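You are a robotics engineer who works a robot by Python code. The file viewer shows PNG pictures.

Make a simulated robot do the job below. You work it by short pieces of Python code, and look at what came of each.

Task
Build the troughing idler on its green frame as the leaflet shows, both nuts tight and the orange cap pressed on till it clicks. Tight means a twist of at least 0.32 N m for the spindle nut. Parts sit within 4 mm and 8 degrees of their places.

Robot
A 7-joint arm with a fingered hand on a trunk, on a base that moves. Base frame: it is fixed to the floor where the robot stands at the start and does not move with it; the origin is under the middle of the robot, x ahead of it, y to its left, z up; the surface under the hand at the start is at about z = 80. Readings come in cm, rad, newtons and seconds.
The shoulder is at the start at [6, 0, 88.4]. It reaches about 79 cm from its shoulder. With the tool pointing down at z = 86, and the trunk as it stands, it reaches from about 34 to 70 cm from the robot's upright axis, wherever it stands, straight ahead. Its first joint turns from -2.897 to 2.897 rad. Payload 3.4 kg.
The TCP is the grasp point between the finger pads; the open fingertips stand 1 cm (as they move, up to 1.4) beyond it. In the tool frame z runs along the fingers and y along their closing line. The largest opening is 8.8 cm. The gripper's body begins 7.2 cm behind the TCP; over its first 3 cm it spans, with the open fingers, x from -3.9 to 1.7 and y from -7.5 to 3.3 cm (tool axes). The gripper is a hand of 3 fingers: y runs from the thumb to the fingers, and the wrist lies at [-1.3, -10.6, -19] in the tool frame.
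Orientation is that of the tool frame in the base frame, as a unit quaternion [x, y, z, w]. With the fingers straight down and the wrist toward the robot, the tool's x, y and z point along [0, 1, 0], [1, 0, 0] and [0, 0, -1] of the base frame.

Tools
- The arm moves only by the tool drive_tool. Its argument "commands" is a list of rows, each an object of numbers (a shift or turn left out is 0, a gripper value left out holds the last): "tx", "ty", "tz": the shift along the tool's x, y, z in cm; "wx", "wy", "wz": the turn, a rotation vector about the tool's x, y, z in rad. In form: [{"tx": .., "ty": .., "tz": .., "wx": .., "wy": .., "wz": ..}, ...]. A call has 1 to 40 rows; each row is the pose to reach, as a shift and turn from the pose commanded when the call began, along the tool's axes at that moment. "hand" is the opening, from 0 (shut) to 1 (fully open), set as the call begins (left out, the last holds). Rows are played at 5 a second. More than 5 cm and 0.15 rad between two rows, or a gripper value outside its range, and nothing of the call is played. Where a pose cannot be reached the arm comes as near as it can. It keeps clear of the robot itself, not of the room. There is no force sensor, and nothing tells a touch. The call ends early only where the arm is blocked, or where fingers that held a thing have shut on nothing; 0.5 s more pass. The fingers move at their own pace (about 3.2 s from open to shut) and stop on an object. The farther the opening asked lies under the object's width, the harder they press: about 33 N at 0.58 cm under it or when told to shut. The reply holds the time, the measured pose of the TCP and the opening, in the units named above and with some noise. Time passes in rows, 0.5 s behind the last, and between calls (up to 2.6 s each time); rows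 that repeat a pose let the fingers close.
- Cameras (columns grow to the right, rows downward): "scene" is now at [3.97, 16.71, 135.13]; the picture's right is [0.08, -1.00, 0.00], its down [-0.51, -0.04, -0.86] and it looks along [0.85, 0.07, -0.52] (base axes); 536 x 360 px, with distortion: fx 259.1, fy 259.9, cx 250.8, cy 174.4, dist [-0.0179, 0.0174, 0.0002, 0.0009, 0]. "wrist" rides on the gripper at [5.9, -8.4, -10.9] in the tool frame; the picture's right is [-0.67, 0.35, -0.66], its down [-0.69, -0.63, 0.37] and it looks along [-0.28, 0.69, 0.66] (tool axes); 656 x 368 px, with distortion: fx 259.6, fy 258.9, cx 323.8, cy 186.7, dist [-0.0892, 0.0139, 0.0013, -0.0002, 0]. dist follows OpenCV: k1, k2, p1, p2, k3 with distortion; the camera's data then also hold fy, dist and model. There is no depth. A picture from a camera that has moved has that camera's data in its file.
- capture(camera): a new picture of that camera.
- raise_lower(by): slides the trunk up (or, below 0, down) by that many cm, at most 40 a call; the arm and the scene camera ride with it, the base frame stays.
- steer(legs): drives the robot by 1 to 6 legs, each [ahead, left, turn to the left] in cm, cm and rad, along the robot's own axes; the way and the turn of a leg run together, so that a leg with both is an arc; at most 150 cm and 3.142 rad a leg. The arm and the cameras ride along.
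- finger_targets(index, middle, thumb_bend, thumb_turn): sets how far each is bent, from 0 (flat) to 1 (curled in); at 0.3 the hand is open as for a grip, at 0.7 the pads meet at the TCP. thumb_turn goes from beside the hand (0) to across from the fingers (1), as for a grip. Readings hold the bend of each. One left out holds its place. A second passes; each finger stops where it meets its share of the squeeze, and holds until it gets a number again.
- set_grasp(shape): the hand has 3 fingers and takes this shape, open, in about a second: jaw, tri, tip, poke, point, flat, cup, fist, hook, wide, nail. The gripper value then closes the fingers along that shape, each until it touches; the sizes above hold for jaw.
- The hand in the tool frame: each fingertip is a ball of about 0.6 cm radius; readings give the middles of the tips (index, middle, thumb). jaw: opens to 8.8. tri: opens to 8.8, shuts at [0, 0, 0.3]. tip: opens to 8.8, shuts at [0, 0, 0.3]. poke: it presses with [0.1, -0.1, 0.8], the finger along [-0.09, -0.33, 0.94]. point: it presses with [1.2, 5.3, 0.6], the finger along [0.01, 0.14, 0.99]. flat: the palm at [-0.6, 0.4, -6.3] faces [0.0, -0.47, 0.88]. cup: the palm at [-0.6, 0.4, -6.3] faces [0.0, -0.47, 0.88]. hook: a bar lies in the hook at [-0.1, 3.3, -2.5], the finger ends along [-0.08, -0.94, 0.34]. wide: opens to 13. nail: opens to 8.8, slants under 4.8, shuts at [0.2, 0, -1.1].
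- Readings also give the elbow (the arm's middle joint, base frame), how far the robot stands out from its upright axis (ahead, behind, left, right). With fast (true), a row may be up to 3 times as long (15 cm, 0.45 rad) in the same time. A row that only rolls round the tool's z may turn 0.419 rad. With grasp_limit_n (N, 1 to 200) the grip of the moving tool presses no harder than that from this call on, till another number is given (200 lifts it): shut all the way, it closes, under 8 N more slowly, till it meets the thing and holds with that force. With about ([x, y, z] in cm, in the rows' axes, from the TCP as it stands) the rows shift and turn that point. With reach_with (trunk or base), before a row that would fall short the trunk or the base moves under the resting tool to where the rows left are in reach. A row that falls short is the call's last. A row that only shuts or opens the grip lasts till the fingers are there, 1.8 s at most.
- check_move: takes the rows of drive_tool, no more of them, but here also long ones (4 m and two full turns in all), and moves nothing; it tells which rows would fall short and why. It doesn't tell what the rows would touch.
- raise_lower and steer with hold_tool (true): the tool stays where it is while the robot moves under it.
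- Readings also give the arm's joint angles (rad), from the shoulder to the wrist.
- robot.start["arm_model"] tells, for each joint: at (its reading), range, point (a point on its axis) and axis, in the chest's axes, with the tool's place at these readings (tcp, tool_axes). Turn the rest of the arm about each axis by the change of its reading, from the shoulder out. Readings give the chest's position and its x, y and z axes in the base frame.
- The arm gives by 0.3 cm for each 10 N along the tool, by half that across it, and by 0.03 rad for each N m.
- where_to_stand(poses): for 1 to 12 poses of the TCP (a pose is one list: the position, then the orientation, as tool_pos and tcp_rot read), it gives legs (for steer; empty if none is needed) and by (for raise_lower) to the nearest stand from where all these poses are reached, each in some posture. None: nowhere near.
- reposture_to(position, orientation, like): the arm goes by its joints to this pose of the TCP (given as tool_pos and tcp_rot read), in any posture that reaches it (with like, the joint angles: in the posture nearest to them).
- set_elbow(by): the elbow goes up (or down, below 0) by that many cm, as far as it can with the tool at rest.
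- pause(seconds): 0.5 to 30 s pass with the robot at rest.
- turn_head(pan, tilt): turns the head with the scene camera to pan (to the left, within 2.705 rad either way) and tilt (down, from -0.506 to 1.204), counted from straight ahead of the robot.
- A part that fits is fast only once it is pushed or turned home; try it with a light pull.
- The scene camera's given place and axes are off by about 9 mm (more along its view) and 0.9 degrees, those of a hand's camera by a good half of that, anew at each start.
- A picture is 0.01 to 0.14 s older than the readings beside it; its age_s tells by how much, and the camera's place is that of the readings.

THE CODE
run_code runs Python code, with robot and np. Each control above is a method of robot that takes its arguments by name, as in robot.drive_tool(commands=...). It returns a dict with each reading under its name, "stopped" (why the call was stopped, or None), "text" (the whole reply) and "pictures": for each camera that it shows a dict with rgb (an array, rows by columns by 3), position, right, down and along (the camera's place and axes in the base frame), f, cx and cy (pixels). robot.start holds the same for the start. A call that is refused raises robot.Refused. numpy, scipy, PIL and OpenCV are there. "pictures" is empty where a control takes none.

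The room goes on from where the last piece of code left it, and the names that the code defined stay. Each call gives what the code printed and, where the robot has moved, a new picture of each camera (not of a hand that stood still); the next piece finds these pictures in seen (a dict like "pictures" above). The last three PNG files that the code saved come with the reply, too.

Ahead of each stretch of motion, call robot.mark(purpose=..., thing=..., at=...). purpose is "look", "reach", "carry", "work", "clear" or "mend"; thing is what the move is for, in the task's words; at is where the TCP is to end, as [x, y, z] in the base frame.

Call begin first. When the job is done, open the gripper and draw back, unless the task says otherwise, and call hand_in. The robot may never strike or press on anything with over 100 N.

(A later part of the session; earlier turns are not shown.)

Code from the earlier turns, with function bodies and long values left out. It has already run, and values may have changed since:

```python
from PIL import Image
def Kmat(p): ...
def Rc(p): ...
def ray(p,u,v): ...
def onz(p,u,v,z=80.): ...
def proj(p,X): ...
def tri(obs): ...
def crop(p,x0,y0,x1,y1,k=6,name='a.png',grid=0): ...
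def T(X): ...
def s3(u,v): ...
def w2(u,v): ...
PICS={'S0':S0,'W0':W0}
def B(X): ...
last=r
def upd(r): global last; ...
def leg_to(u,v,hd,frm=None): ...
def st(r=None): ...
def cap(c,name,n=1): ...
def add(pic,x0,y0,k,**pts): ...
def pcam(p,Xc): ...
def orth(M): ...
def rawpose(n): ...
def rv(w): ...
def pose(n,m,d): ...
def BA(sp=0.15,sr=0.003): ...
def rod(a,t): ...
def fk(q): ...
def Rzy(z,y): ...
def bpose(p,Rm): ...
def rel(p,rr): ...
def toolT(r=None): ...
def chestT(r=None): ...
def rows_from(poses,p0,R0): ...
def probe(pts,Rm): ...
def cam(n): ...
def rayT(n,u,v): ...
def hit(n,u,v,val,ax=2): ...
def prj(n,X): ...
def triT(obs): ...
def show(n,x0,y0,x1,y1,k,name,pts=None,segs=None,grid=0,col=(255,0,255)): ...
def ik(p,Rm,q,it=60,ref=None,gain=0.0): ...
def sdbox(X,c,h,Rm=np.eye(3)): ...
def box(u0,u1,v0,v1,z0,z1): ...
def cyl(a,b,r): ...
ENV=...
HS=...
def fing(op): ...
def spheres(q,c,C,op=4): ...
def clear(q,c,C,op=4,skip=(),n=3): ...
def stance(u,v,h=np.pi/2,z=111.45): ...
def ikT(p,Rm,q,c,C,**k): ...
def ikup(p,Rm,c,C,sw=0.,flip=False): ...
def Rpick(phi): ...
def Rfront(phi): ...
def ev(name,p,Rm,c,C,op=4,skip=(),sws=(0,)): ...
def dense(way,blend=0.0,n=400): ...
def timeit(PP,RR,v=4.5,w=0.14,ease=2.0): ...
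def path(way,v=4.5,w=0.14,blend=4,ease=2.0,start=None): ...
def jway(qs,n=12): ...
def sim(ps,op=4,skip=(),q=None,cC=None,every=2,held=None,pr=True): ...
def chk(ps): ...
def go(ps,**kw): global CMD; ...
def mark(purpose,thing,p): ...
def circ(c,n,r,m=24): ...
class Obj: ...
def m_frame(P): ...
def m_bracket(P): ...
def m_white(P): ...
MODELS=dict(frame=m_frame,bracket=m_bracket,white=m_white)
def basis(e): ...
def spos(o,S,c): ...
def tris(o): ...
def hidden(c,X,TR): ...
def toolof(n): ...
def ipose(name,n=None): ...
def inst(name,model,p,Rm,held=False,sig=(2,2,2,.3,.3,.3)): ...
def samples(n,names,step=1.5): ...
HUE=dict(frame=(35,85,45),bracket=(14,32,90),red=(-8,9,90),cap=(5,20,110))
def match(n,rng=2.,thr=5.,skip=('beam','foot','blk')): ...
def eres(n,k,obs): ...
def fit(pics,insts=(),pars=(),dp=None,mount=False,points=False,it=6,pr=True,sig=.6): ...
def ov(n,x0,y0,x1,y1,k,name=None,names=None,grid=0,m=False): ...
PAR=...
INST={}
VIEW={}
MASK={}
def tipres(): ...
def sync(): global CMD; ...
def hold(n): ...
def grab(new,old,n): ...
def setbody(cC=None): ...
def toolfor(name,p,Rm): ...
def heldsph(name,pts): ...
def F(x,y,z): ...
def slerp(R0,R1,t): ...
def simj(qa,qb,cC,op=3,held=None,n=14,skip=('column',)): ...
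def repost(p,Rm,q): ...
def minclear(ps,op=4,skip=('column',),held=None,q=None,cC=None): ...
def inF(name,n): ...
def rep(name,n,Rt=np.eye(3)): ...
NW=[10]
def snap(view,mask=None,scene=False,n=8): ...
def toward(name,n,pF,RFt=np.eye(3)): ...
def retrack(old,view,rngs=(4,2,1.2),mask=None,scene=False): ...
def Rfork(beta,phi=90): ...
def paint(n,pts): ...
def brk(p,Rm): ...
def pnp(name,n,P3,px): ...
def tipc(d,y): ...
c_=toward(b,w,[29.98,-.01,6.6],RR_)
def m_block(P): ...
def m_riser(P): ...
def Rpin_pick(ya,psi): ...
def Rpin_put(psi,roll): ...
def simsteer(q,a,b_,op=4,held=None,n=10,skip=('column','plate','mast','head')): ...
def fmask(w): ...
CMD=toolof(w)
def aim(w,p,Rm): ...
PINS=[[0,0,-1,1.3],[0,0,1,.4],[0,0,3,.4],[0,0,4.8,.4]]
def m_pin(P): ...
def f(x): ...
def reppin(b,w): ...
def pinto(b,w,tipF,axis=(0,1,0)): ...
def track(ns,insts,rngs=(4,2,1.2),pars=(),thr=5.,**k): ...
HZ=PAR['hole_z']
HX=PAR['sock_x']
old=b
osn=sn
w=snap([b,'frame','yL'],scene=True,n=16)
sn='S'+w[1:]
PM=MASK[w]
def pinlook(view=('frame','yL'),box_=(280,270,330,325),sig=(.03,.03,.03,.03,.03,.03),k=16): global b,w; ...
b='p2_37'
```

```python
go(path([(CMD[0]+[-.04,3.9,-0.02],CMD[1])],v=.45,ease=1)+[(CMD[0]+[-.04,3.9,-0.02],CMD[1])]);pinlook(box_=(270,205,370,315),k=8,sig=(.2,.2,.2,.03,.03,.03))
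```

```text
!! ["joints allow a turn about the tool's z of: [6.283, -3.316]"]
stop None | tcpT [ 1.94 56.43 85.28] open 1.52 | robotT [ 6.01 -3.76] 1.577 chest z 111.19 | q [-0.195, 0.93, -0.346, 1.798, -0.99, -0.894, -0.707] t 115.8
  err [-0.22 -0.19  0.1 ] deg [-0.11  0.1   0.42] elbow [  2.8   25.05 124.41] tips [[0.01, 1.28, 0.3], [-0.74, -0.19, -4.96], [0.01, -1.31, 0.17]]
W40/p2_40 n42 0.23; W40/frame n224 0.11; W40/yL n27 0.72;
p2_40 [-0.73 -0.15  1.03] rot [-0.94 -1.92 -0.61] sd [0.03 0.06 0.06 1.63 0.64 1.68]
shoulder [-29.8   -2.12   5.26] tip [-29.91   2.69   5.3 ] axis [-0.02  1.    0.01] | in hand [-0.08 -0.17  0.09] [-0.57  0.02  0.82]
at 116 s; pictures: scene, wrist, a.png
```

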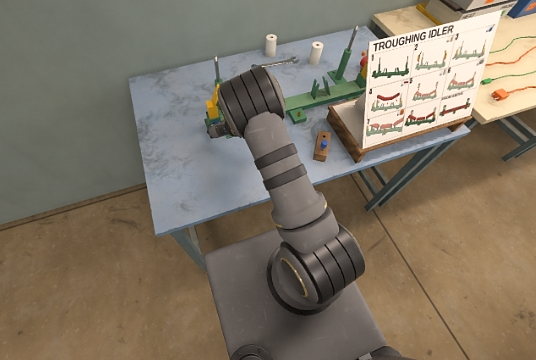

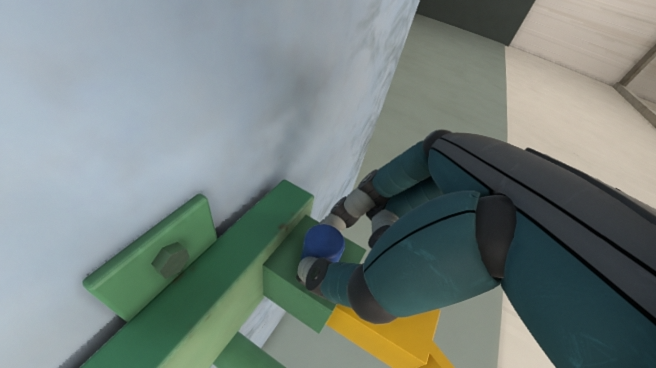

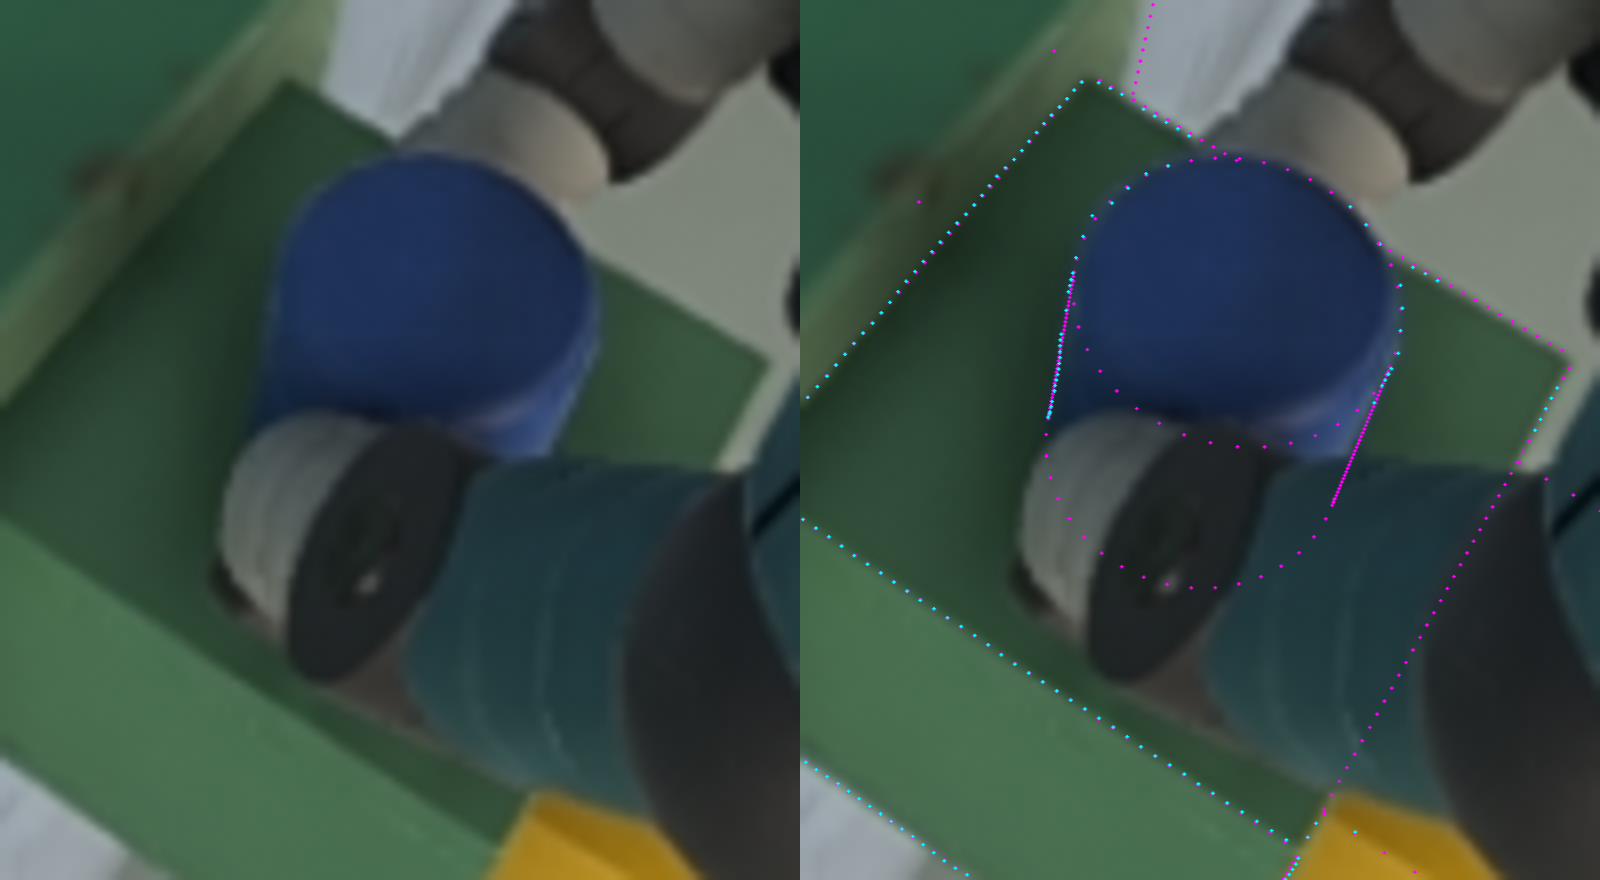

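```python
def fkT(r=None):
    r=r or last;p,Rm,_,_=fk(np.array(r['joint angles']));return C_@p+c_,C_@Rm
c_,C_=chestT();f0=fkT()[0];t0=toolof(w)[0];w0=w
go([(CMD[0]+[0,.2,0],CMD[1]),(CMD[0]+[0,.4,0],CMD[1]),(CMD[0]+[0,.4,0],CMD[1])])
w=snap(['frame','yL'],PM+[[(298,222),(346,222),(346,265),(298,265)]]);track([w],[],(3,1.5,1.2));print('moved',fkT()[0]-f0,toolof(w)[0]-t0)
Image.fromarray(np.hstack([crop(PICS[x],270,205,370,315,8,None,10) for x in(w0,w)])).save('a.png')
```

```text
!! ["joints allow a turn about the tool's z of: [6.283, -3.316]"]
stop None | tcpT [ 2.07 56.52 85.21] open 1.52 | robotT [ 6.01 -3.76] 1.577 chest z 111.15 | q [-0.195, 0.934, -0.344, 1.789, -0.993, -0.89, -0.698] t 116.5
  err [-0.09 -0.49  0.03] deg [-0.11  0.1   0.42] elbow [  3.2   25.2  124.33] tips [[0.12, 1.29, 0.34], [-0.74, -0.19, -4.96], [0.01, -1.31, 0.17]]
W41/frame n216 0.11; W41/yL n23 0.54;
moved [-0.12  0.16 -0.05] [-0.02  0.1   0.01]
at 117 s; pictures: scene, wrist, a.png
```

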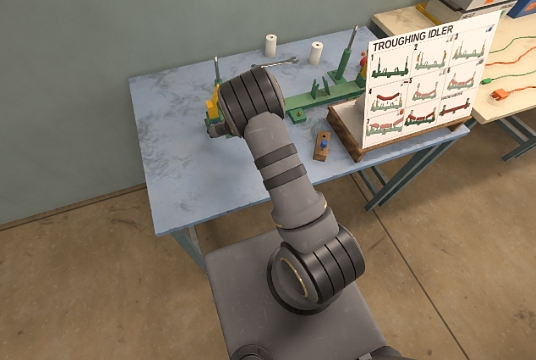

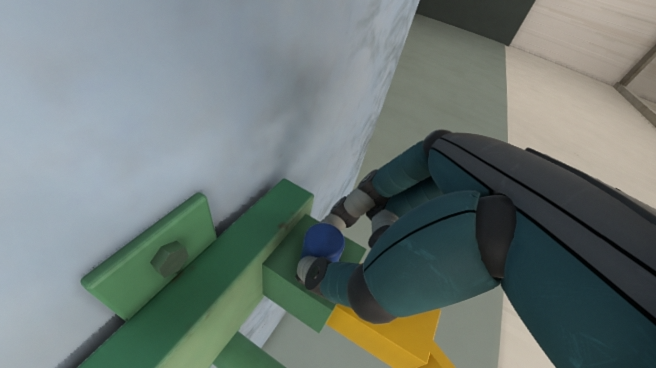

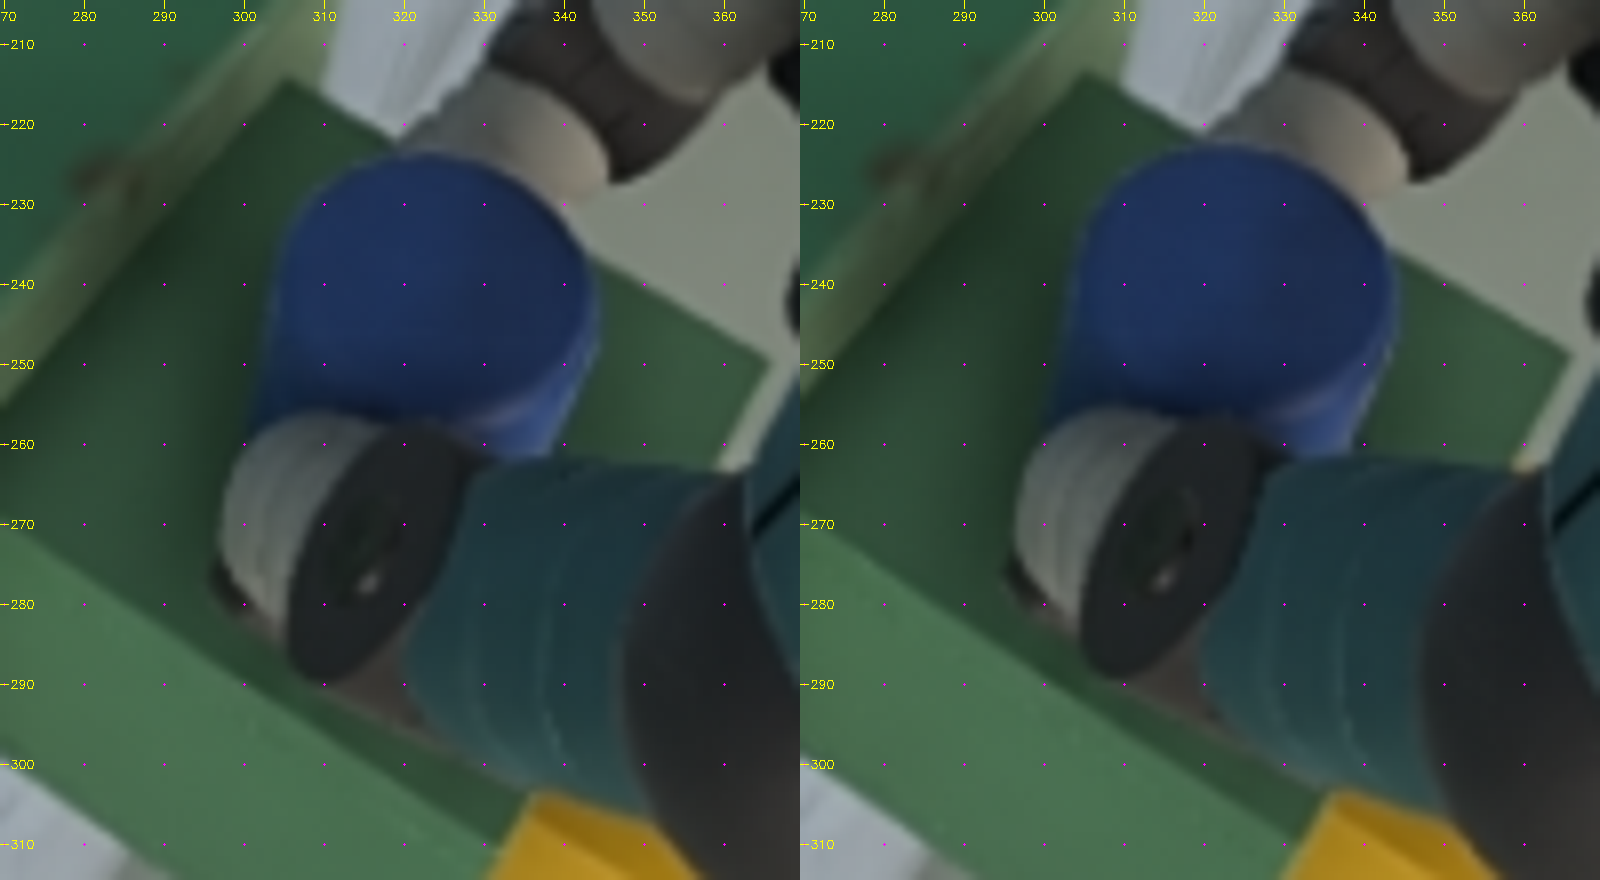

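```python
t1=toolof(w)[0];w1=w;f1=fkT()[0]
go([(CMD[0]+[0,-.4,0],CMD[1]),(CMD[0]+[0,-.8,0],CMD[1]),(CMD[0]+[0,-.8,0],CMD[1])])
w=snap(['frame','yL'],MASK[w]);track([w],[],(3,1.5,1.2));print('moved',fkT()[0]-f1,toolof(w)[0]-t1)
Image.fromarray(np.hstack([crop(PICS[x],270,205,370,315,8,None,10) for x in(w1,w)])).save('a.png')
```

```text
!! ["joints allow a turn about the tool's z of: [6.283, -3.316]"]
stop None | tcpT [ 1.99 56.14 85.09] open 1.49 | robotT [ 6.01 -3.74] 1.577 chest z 111.27 | q [-0.197, 0.923, -0.344, 1.817, -0.981, -0.899, -0.721] t 117.4
  err [-0.17 -0.08 -0.09] deg [ 0.12 -0.    0.44] elbow [  3.06  25.   123.97] tips [[-0.05, 1.2, 0.33], [-0.74, -0.19, -4.96], [-0.02, -1.38, 0.19]]
W42/frame n219 0.11; W42/yL n31 0.70;
moved [ 0.01 -0.58  0.  ] [-0.01 -0.45 -0.05]
at 117 s; pictures: scene, wrist, a.png
```

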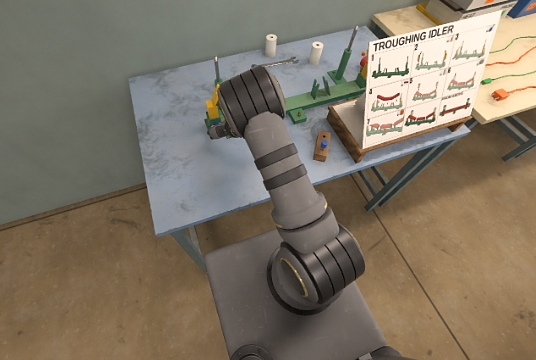

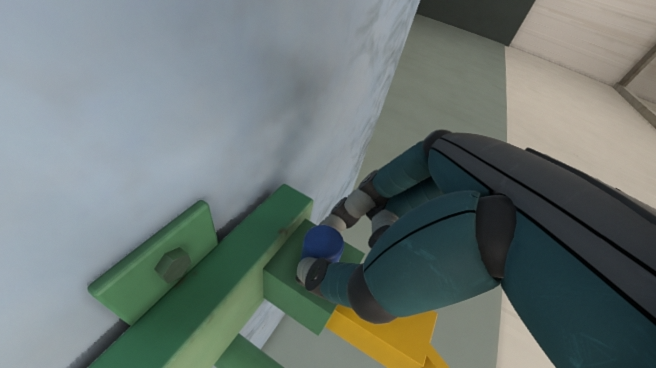

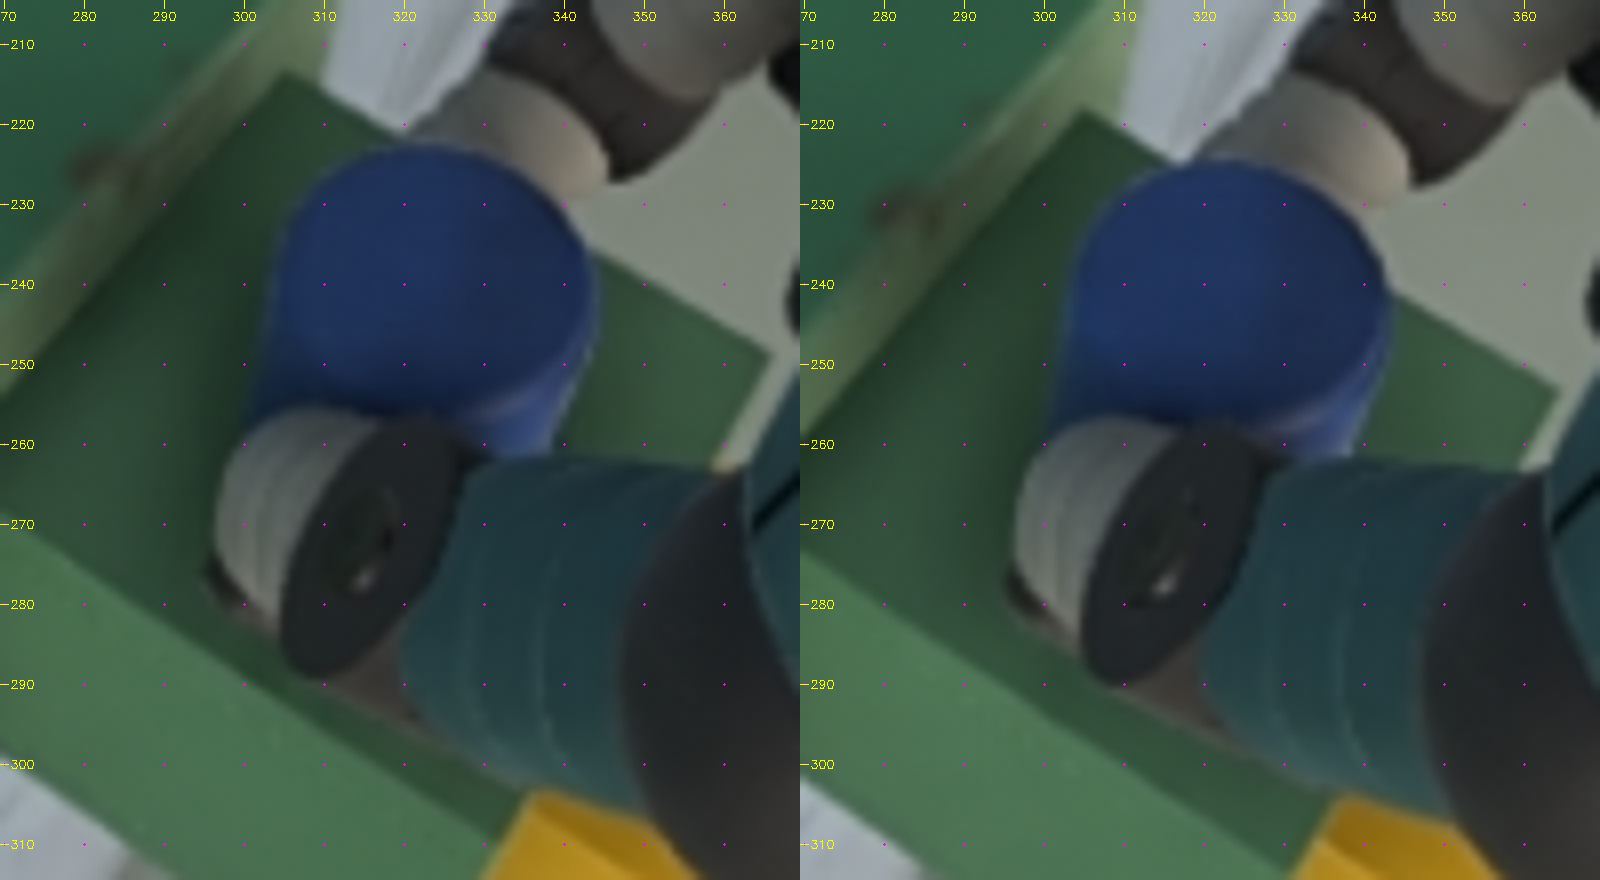

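```python
go([(CMD[0]+[0,d,0],CMD[1]) for d in (.35,.7,1.0,1.2,1.2)],grasp_limit_n=25)
w=snap(['frame','yL'],MASK[w]);track([w],[],(3,1.5,1.2));print('moved',fkT()[0]-f1,toolof(w)[0]-t1)
Image.fromarray(np.hstack([crop(PICS[x],270,205,370,315,8,None,10) for x in(w1,w)])).save('a.png')
```

```text
!! ["joints allow a turn about the tool's z of: [6.283, -3.316]"]
stop None | tcpT [ 1.9  56.65 85.27] open 1.43 | robotT [ 6.01 -3.78] 1.577 chest z 111.14 | q [-0.192, 0.937, -0.342, 1.78, -1.0, -0.887, -0.691] t 118.6
  err [-0.26 -0.77  0.09] deg [-0.22  0.02  0.66] elbow [  3.1   25.17 123.97] tips [[0.13, 1.19, 0.32], [-0.74, -0.19, -4.96], [0.1, -1.28, 0.18]]
W43/frame n219 0.12; W43/yL n21 0.63;
moved [-0.    0.16 -0.  ] [-0.04  0.07 -0.02]
at 119 s; pictures: scene, wrist, a.png
```

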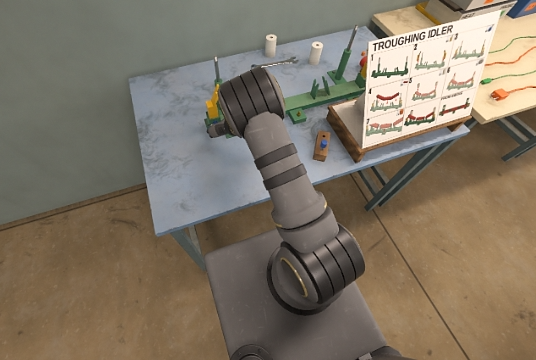

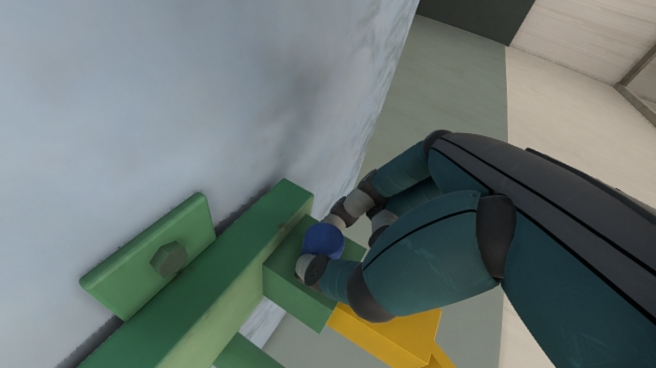

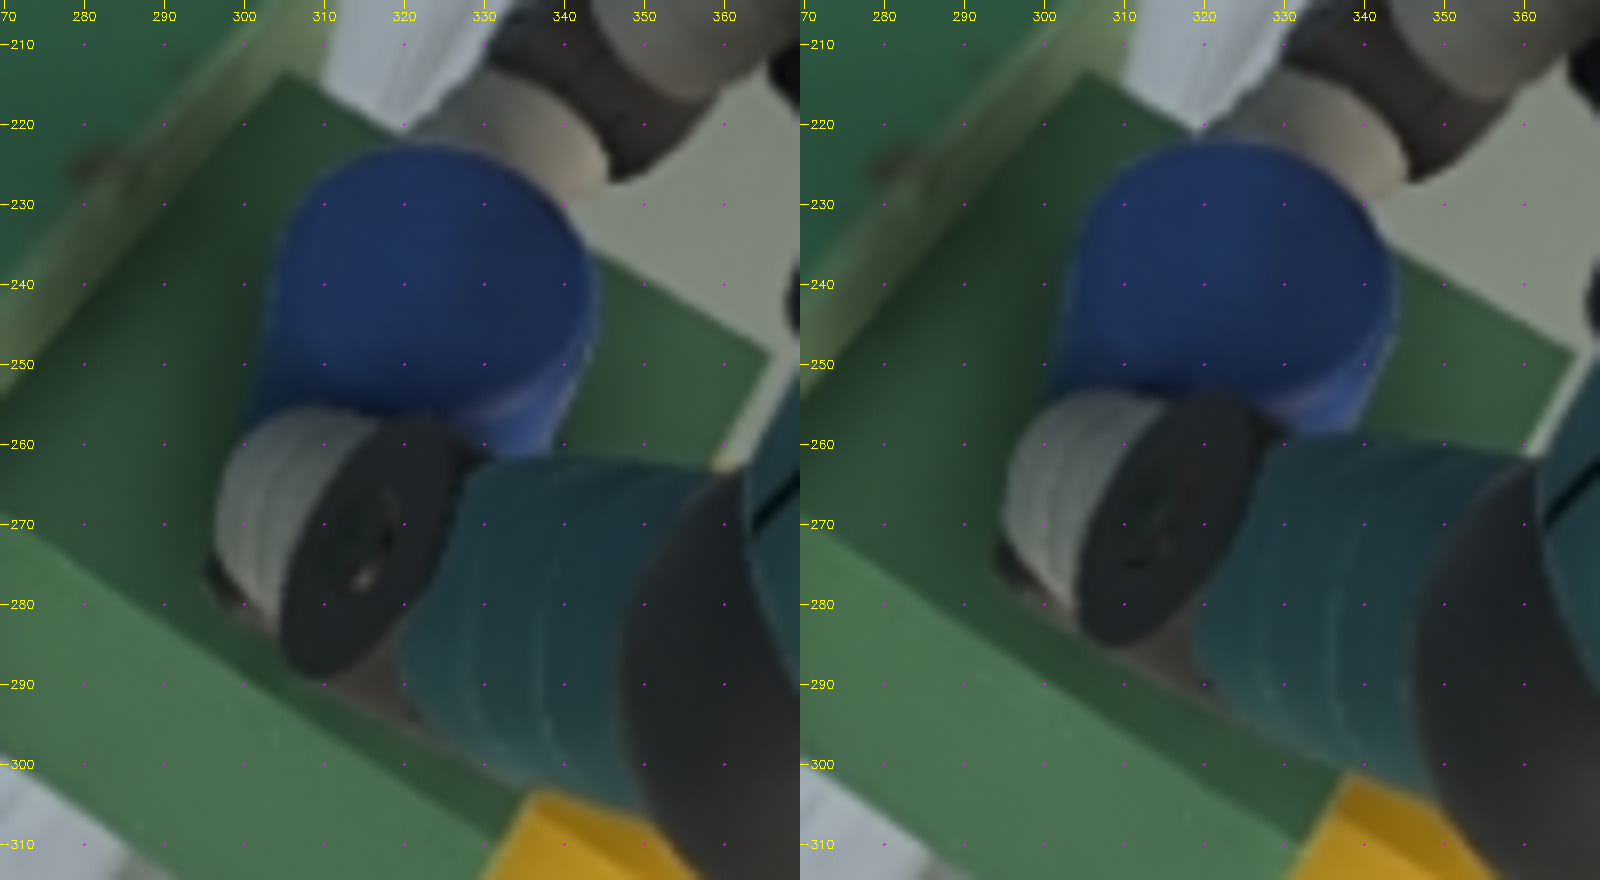

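```python
import inspect
st()
print(CMD)
print(toolT())
print(list(ENV.keys()) if isinstance(ENV,dict) else ENV)
```

```text
stop None | tcpT [ 1.9  56.65 85.27] open 1.43 | robotT [ 6.01 -3.78] 1.577 chest z 111.14 | q [-0.192, 0.937, -0.342, 1.78, -1.0, -0.887, -0.691] t 118.6
(array([ 2.16, 57.42, 85.18]), array([[ 0.14, -0.98,  0.1 ],
       [-0.56,  0.01,  0.83],
       [-0.82, -0.17, -0.55]]))
(array([ 1.9 , 56.65, 85.27]), array([[ 0.15, -0.98,  0.09],
       [-0.56, -0.  ,  0.83],
       [-0.81, -0.17, -0.56]]))
['table', 'wall', 'leaf', 'sup', 'riser', 'beam', 'sockL', 'sockR', 'postL', 'postR', 'spL', 'spR', 'forkL', 'forkR', 'nip', 'pin1', 'block', 'wh1', 'wh2', 'reds', 'cream', 'press', 'plate', 'mast', 'head', 'column', 'yL', 'yR']
at 119 s; pictures: none, as the robot has not moved
```

```python
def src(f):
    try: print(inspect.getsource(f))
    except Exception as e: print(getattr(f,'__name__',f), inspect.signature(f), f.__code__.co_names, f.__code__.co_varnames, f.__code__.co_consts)
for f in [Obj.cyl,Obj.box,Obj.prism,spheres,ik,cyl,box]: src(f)
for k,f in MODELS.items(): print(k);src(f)
print(HUE);print(PAR)
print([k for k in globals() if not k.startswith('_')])
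print(list(INST.keys()))
```

```text
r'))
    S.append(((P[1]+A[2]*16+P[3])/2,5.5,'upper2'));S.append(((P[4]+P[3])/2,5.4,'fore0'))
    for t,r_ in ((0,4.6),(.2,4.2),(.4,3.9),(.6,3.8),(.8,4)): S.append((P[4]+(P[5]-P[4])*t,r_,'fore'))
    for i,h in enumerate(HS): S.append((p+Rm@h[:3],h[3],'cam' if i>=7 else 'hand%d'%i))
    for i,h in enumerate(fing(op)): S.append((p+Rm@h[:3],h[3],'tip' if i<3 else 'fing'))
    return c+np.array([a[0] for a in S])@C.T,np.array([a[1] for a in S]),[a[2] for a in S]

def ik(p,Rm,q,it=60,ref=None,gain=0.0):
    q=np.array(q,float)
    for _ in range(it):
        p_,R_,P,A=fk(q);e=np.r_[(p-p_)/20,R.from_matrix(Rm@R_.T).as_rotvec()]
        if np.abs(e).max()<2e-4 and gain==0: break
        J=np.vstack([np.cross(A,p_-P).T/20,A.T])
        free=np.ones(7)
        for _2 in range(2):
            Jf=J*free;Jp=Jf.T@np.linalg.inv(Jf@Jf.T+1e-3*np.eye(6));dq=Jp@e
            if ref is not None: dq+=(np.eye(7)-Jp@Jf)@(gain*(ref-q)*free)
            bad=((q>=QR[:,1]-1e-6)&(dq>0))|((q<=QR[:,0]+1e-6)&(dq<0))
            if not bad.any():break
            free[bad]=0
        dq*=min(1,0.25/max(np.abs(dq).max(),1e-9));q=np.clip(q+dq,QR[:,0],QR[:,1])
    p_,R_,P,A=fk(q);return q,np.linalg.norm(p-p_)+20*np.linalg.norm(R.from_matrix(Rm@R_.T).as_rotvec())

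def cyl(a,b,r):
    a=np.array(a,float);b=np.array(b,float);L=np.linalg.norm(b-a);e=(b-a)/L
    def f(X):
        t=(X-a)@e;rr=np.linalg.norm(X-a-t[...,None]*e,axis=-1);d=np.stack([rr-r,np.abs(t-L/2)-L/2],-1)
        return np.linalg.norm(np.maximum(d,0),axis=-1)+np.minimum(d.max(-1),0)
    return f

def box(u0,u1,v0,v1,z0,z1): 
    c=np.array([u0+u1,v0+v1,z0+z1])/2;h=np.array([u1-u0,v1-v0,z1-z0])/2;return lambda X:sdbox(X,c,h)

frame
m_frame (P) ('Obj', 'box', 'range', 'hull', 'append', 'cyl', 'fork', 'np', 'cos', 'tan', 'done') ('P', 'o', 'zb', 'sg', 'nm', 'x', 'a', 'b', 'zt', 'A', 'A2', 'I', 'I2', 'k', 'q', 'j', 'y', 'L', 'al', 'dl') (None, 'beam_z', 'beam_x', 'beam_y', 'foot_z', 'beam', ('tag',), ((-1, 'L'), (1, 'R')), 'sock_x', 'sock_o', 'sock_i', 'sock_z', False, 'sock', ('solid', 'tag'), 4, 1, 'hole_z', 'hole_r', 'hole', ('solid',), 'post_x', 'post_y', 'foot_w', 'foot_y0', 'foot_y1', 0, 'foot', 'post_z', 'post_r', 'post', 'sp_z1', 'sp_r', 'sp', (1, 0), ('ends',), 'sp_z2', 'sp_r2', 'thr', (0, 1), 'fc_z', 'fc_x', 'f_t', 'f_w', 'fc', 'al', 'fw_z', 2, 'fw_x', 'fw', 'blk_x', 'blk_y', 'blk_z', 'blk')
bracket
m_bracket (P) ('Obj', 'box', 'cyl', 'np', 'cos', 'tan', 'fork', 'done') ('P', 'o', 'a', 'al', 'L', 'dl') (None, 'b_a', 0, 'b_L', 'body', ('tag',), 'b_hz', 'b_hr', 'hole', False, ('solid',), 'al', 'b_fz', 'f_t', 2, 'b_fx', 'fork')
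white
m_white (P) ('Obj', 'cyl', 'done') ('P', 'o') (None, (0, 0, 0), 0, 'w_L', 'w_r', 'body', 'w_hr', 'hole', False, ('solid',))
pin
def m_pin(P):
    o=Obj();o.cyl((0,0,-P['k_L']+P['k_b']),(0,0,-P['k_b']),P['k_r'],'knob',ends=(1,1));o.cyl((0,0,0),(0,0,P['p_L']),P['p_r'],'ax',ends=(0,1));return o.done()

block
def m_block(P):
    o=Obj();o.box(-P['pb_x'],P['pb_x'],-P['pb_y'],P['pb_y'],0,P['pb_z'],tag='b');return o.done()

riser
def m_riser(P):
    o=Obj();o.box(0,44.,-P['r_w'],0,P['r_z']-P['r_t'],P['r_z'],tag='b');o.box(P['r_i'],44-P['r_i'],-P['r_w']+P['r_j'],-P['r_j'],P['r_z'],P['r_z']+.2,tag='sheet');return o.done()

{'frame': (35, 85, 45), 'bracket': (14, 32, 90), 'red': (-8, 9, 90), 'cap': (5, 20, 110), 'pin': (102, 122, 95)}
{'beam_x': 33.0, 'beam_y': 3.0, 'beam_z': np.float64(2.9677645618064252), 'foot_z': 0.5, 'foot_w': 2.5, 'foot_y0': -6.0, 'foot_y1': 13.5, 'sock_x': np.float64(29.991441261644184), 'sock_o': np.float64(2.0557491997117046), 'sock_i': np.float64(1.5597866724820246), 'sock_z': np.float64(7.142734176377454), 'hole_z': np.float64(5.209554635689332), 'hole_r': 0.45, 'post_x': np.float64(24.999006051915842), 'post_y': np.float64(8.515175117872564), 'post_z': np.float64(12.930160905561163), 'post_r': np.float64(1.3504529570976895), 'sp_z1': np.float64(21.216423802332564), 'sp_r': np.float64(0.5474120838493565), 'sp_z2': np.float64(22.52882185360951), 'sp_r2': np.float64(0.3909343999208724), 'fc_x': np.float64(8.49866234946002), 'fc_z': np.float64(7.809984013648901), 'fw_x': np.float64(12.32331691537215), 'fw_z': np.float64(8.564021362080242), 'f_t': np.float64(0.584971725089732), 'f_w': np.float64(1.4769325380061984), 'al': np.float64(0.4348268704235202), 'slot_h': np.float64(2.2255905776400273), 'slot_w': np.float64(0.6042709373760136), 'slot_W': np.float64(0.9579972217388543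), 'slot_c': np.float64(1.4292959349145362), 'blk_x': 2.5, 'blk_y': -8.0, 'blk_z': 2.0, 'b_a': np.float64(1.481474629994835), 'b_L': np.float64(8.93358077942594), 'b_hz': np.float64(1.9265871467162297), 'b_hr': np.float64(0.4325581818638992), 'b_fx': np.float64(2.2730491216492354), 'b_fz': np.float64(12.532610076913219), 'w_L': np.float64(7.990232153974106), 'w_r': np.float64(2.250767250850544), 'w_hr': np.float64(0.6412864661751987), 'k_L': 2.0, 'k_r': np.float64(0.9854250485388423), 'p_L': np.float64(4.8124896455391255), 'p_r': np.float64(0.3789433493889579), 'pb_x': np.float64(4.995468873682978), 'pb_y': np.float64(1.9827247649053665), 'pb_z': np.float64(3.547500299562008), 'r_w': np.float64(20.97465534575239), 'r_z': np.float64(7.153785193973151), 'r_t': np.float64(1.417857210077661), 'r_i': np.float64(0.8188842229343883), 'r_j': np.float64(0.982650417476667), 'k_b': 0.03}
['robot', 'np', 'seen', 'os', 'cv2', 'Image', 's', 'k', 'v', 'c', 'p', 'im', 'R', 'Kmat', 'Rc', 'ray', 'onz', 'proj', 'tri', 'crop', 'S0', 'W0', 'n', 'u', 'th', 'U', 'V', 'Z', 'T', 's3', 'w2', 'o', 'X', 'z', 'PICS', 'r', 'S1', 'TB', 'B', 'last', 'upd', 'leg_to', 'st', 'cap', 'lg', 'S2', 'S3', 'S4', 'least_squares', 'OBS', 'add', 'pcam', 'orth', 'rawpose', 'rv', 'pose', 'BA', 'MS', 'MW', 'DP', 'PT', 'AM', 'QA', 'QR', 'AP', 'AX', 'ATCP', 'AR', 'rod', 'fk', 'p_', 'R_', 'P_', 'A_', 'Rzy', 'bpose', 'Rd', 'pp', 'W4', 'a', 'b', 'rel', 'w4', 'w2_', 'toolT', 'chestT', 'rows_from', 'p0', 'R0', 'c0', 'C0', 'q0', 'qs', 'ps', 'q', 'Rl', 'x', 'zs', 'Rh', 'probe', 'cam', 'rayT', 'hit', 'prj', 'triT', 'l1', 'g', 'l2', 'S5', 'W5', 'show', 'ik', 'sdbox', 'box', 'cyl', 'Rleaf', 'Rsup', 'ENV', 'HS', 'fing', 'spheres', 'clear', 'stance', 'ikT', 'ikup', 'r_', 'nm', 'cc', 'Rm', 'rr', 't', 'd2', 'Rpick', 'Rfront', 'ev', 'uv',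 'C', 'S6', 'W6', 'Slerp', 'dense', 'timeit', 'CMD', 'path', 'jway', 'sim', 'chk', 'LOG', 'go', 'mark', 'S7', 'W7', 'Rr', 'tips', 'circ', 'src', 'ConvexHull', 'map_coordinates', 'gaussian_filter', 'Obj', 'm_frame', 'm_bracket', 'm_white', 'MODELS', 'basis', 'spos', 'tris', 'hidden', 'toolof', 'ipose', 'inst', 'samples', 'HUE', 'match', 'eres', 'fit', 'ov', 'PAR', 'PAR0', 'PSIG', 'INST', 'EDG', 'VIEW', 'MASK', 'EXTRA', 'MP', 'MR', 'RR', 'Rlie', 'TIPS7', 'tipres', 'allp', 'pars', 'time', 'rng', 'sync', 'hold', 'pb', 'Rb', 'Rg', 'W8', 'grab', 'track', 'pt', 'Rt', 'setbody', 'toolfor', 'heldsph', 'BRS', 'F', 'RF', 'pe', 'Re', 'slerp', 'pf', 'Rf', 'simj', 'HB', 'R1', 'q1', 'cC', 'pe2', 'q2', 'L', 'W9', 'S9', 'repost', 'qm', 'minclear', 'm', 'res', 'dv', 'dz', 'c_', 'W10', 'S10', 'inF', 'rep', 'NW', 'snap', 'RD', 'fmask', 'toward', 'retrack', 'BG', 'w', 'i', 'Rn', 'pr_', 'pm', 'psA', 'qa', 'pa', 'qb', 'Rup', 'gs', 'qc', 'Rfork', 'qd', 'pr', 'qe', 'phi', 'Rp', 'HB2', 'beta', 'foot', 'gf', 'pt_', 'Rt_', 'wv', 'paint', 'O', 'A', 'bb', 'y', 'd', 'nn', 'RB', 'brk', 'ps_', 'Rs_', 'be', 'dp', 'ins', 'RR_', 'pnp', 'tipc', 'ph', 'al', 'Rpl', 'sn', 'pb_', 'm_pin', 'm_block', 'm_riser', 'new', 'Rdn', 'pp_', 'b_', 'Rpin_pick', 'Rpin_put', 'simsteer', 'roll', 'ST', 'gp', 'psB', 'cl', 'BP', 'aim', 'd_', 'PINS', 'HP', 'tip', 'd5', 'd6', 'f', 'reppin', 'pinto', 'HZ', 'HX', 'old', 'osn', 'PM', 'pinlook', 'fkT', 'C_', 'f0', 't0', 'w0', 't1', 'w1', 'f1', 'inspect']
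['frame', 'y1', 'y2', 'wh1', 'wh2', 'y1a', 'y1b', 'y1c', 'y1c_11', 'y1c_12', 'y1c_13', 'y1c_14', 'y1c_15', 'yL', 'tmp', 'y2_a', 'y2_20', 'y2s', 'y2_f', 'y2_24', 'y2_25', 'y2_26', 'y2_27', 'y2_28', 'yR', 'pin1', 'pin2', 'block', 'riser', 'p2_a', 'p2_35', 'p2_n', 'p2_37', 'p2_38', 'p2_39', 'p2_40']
at 119 s; pictures: none, as the robot has not moved
```

```python
cap('scene','Sx',6);cap('wrist','Wx',6)
crop(PICS['Sx'],0,0,536,360,3,'a.png');crop(PICS['Wx'],0,0,656,368,2,'b.png')
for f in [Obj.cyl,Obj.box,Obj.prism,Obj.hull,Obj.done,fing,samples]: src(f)
print(HS);print(PINS);print(ipose('pin1'));print(ipose('block'))
print(last['fingertips'])
```

```text
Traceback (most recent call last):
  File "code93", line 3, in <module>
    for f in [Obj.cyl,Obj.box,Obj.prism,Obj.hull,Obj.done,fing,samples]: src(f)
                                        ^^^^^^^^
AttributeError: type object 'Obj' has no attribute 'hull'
at 119 s; pictures: a.png, b.png
```

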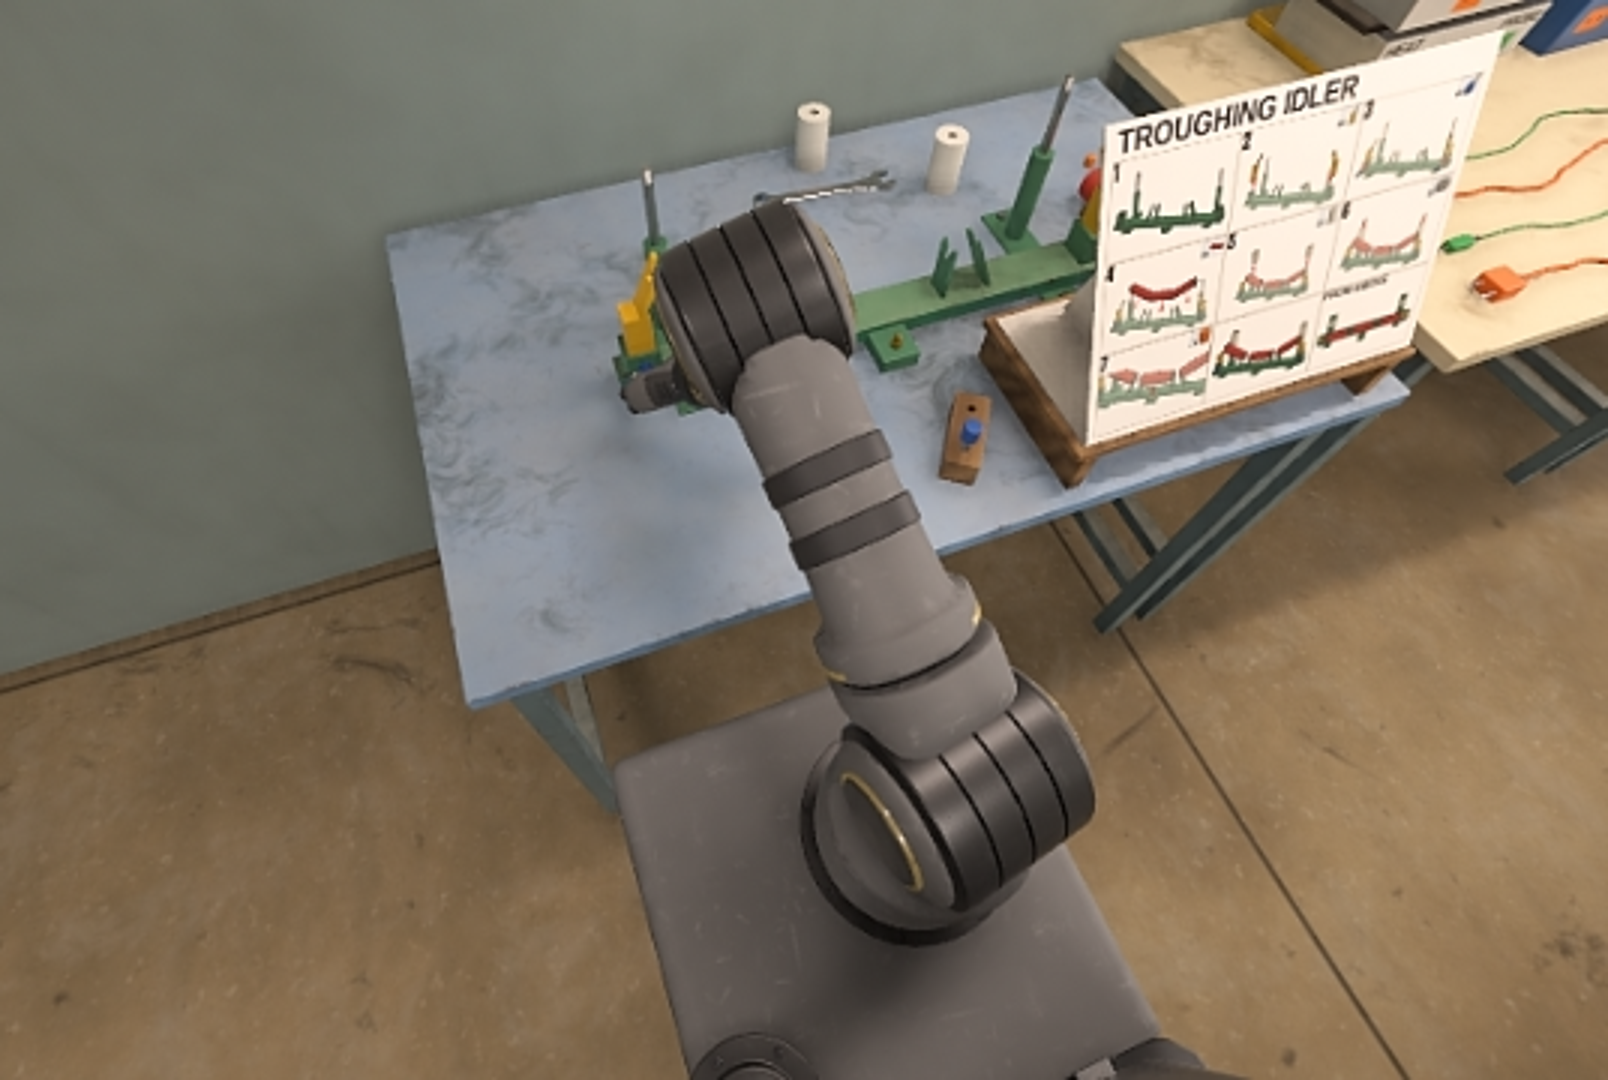

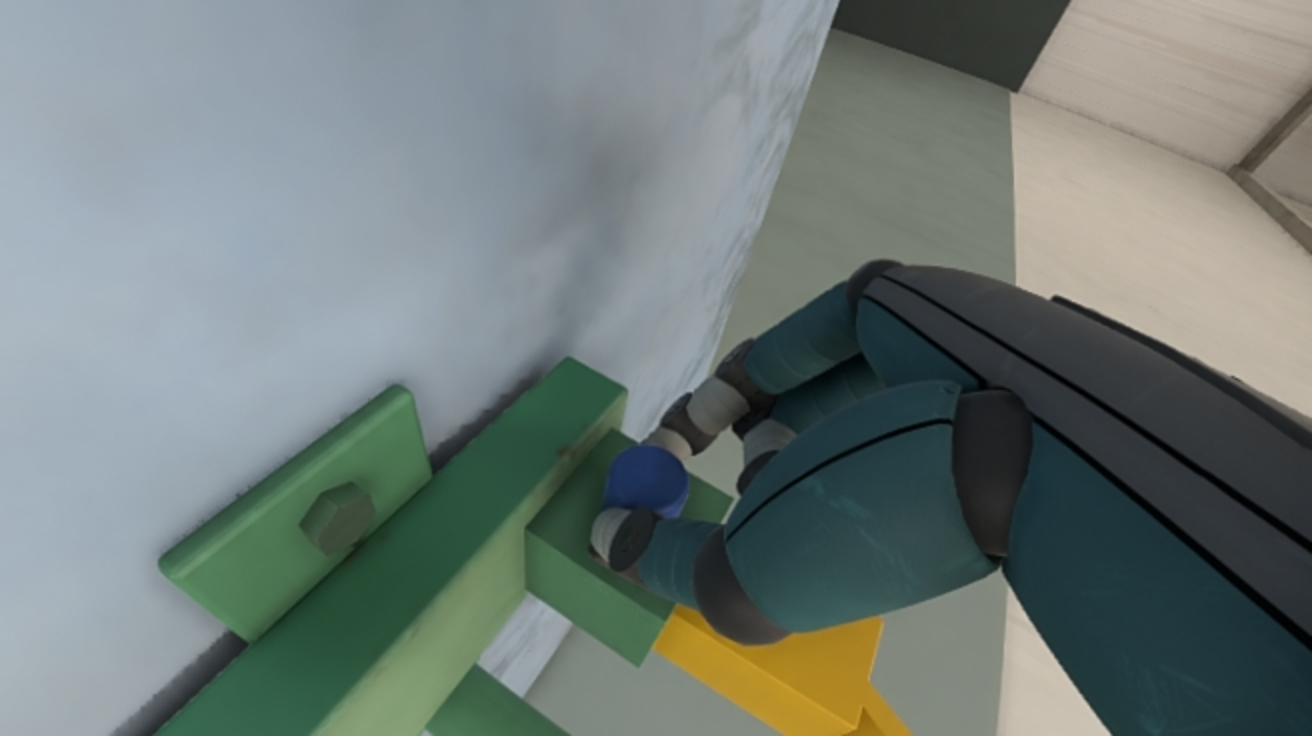

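```python
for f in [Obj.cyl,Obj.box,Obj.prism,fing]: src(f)
print(HS);print(PINS);print(ipose('pin1'));print(ipose('block'))
print(last['fingertips'])
print({k:v for k,v in last.items() if k not in('pictures','text')})
```

```text
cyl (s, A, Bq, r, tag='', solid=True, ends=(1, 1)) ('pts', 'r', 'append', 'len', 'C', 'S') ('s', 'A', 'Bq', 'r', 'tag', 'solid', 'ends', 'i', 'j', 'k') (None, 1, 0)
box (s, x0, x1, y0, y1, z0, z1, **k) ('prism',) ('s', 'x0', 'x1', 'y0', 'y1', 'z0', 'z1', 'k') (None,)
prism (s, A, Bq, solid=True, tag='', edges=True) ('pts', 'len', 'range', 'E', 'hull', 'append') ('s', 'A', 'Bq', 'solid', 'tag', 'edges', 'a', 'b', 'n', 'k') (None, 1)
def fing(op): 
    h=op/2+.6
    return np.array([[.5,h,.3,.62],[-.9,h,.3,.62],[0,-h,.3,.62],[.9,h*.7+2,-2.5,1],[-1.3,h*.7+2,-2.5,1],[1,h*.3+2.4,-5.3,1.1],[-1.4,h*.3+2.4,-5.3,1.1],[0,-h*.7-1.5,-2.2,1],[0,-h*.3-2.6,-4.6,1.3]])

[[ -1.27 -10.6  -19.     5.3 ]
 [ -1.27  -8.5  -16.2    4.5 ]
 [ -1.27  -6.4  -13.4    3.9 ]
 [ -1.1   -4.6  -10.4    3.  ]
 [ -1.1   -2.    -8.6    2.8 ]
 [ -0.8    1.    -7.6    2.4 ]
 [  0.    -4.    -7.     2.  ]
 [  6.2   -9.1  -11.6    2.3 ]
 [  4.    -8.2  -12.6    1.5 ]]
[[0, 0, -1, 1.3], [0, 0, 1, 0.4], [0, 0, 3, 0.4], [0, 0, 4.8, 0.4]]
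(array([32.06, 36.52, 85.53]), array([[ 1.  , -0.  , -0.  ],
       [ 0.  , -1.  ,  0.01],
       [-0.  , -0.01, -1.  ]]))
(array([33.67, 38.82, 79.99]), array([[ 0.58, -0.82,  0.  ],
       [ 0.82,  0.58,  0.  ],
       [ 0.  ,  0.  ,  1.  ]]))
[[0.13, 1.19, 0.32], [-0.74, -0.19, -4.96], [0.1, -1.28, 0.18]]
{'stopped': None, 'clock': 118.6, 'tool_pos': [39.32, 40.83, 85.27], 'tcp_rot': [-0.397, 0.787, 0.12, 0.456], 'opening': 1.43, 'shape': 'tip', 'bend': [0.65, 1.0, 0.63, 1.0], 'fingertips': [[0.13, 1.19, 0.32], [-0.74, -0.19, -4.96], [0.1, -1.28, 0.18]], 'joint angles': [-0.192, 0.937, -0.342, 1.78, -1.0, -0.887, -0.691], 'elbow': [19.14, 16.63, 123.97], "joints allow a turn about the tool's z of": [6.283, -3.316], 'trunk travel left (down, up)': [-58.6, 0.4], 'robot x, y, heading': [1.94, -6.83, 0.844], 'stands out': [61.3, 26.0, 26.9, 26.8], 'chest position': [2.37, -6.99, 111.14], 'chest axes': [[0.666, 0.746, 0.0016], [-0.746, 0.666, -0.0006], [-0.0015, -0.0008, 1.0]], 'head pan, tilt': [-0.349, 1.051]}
at 119 s; pictures: none, as the robot has not moved
```

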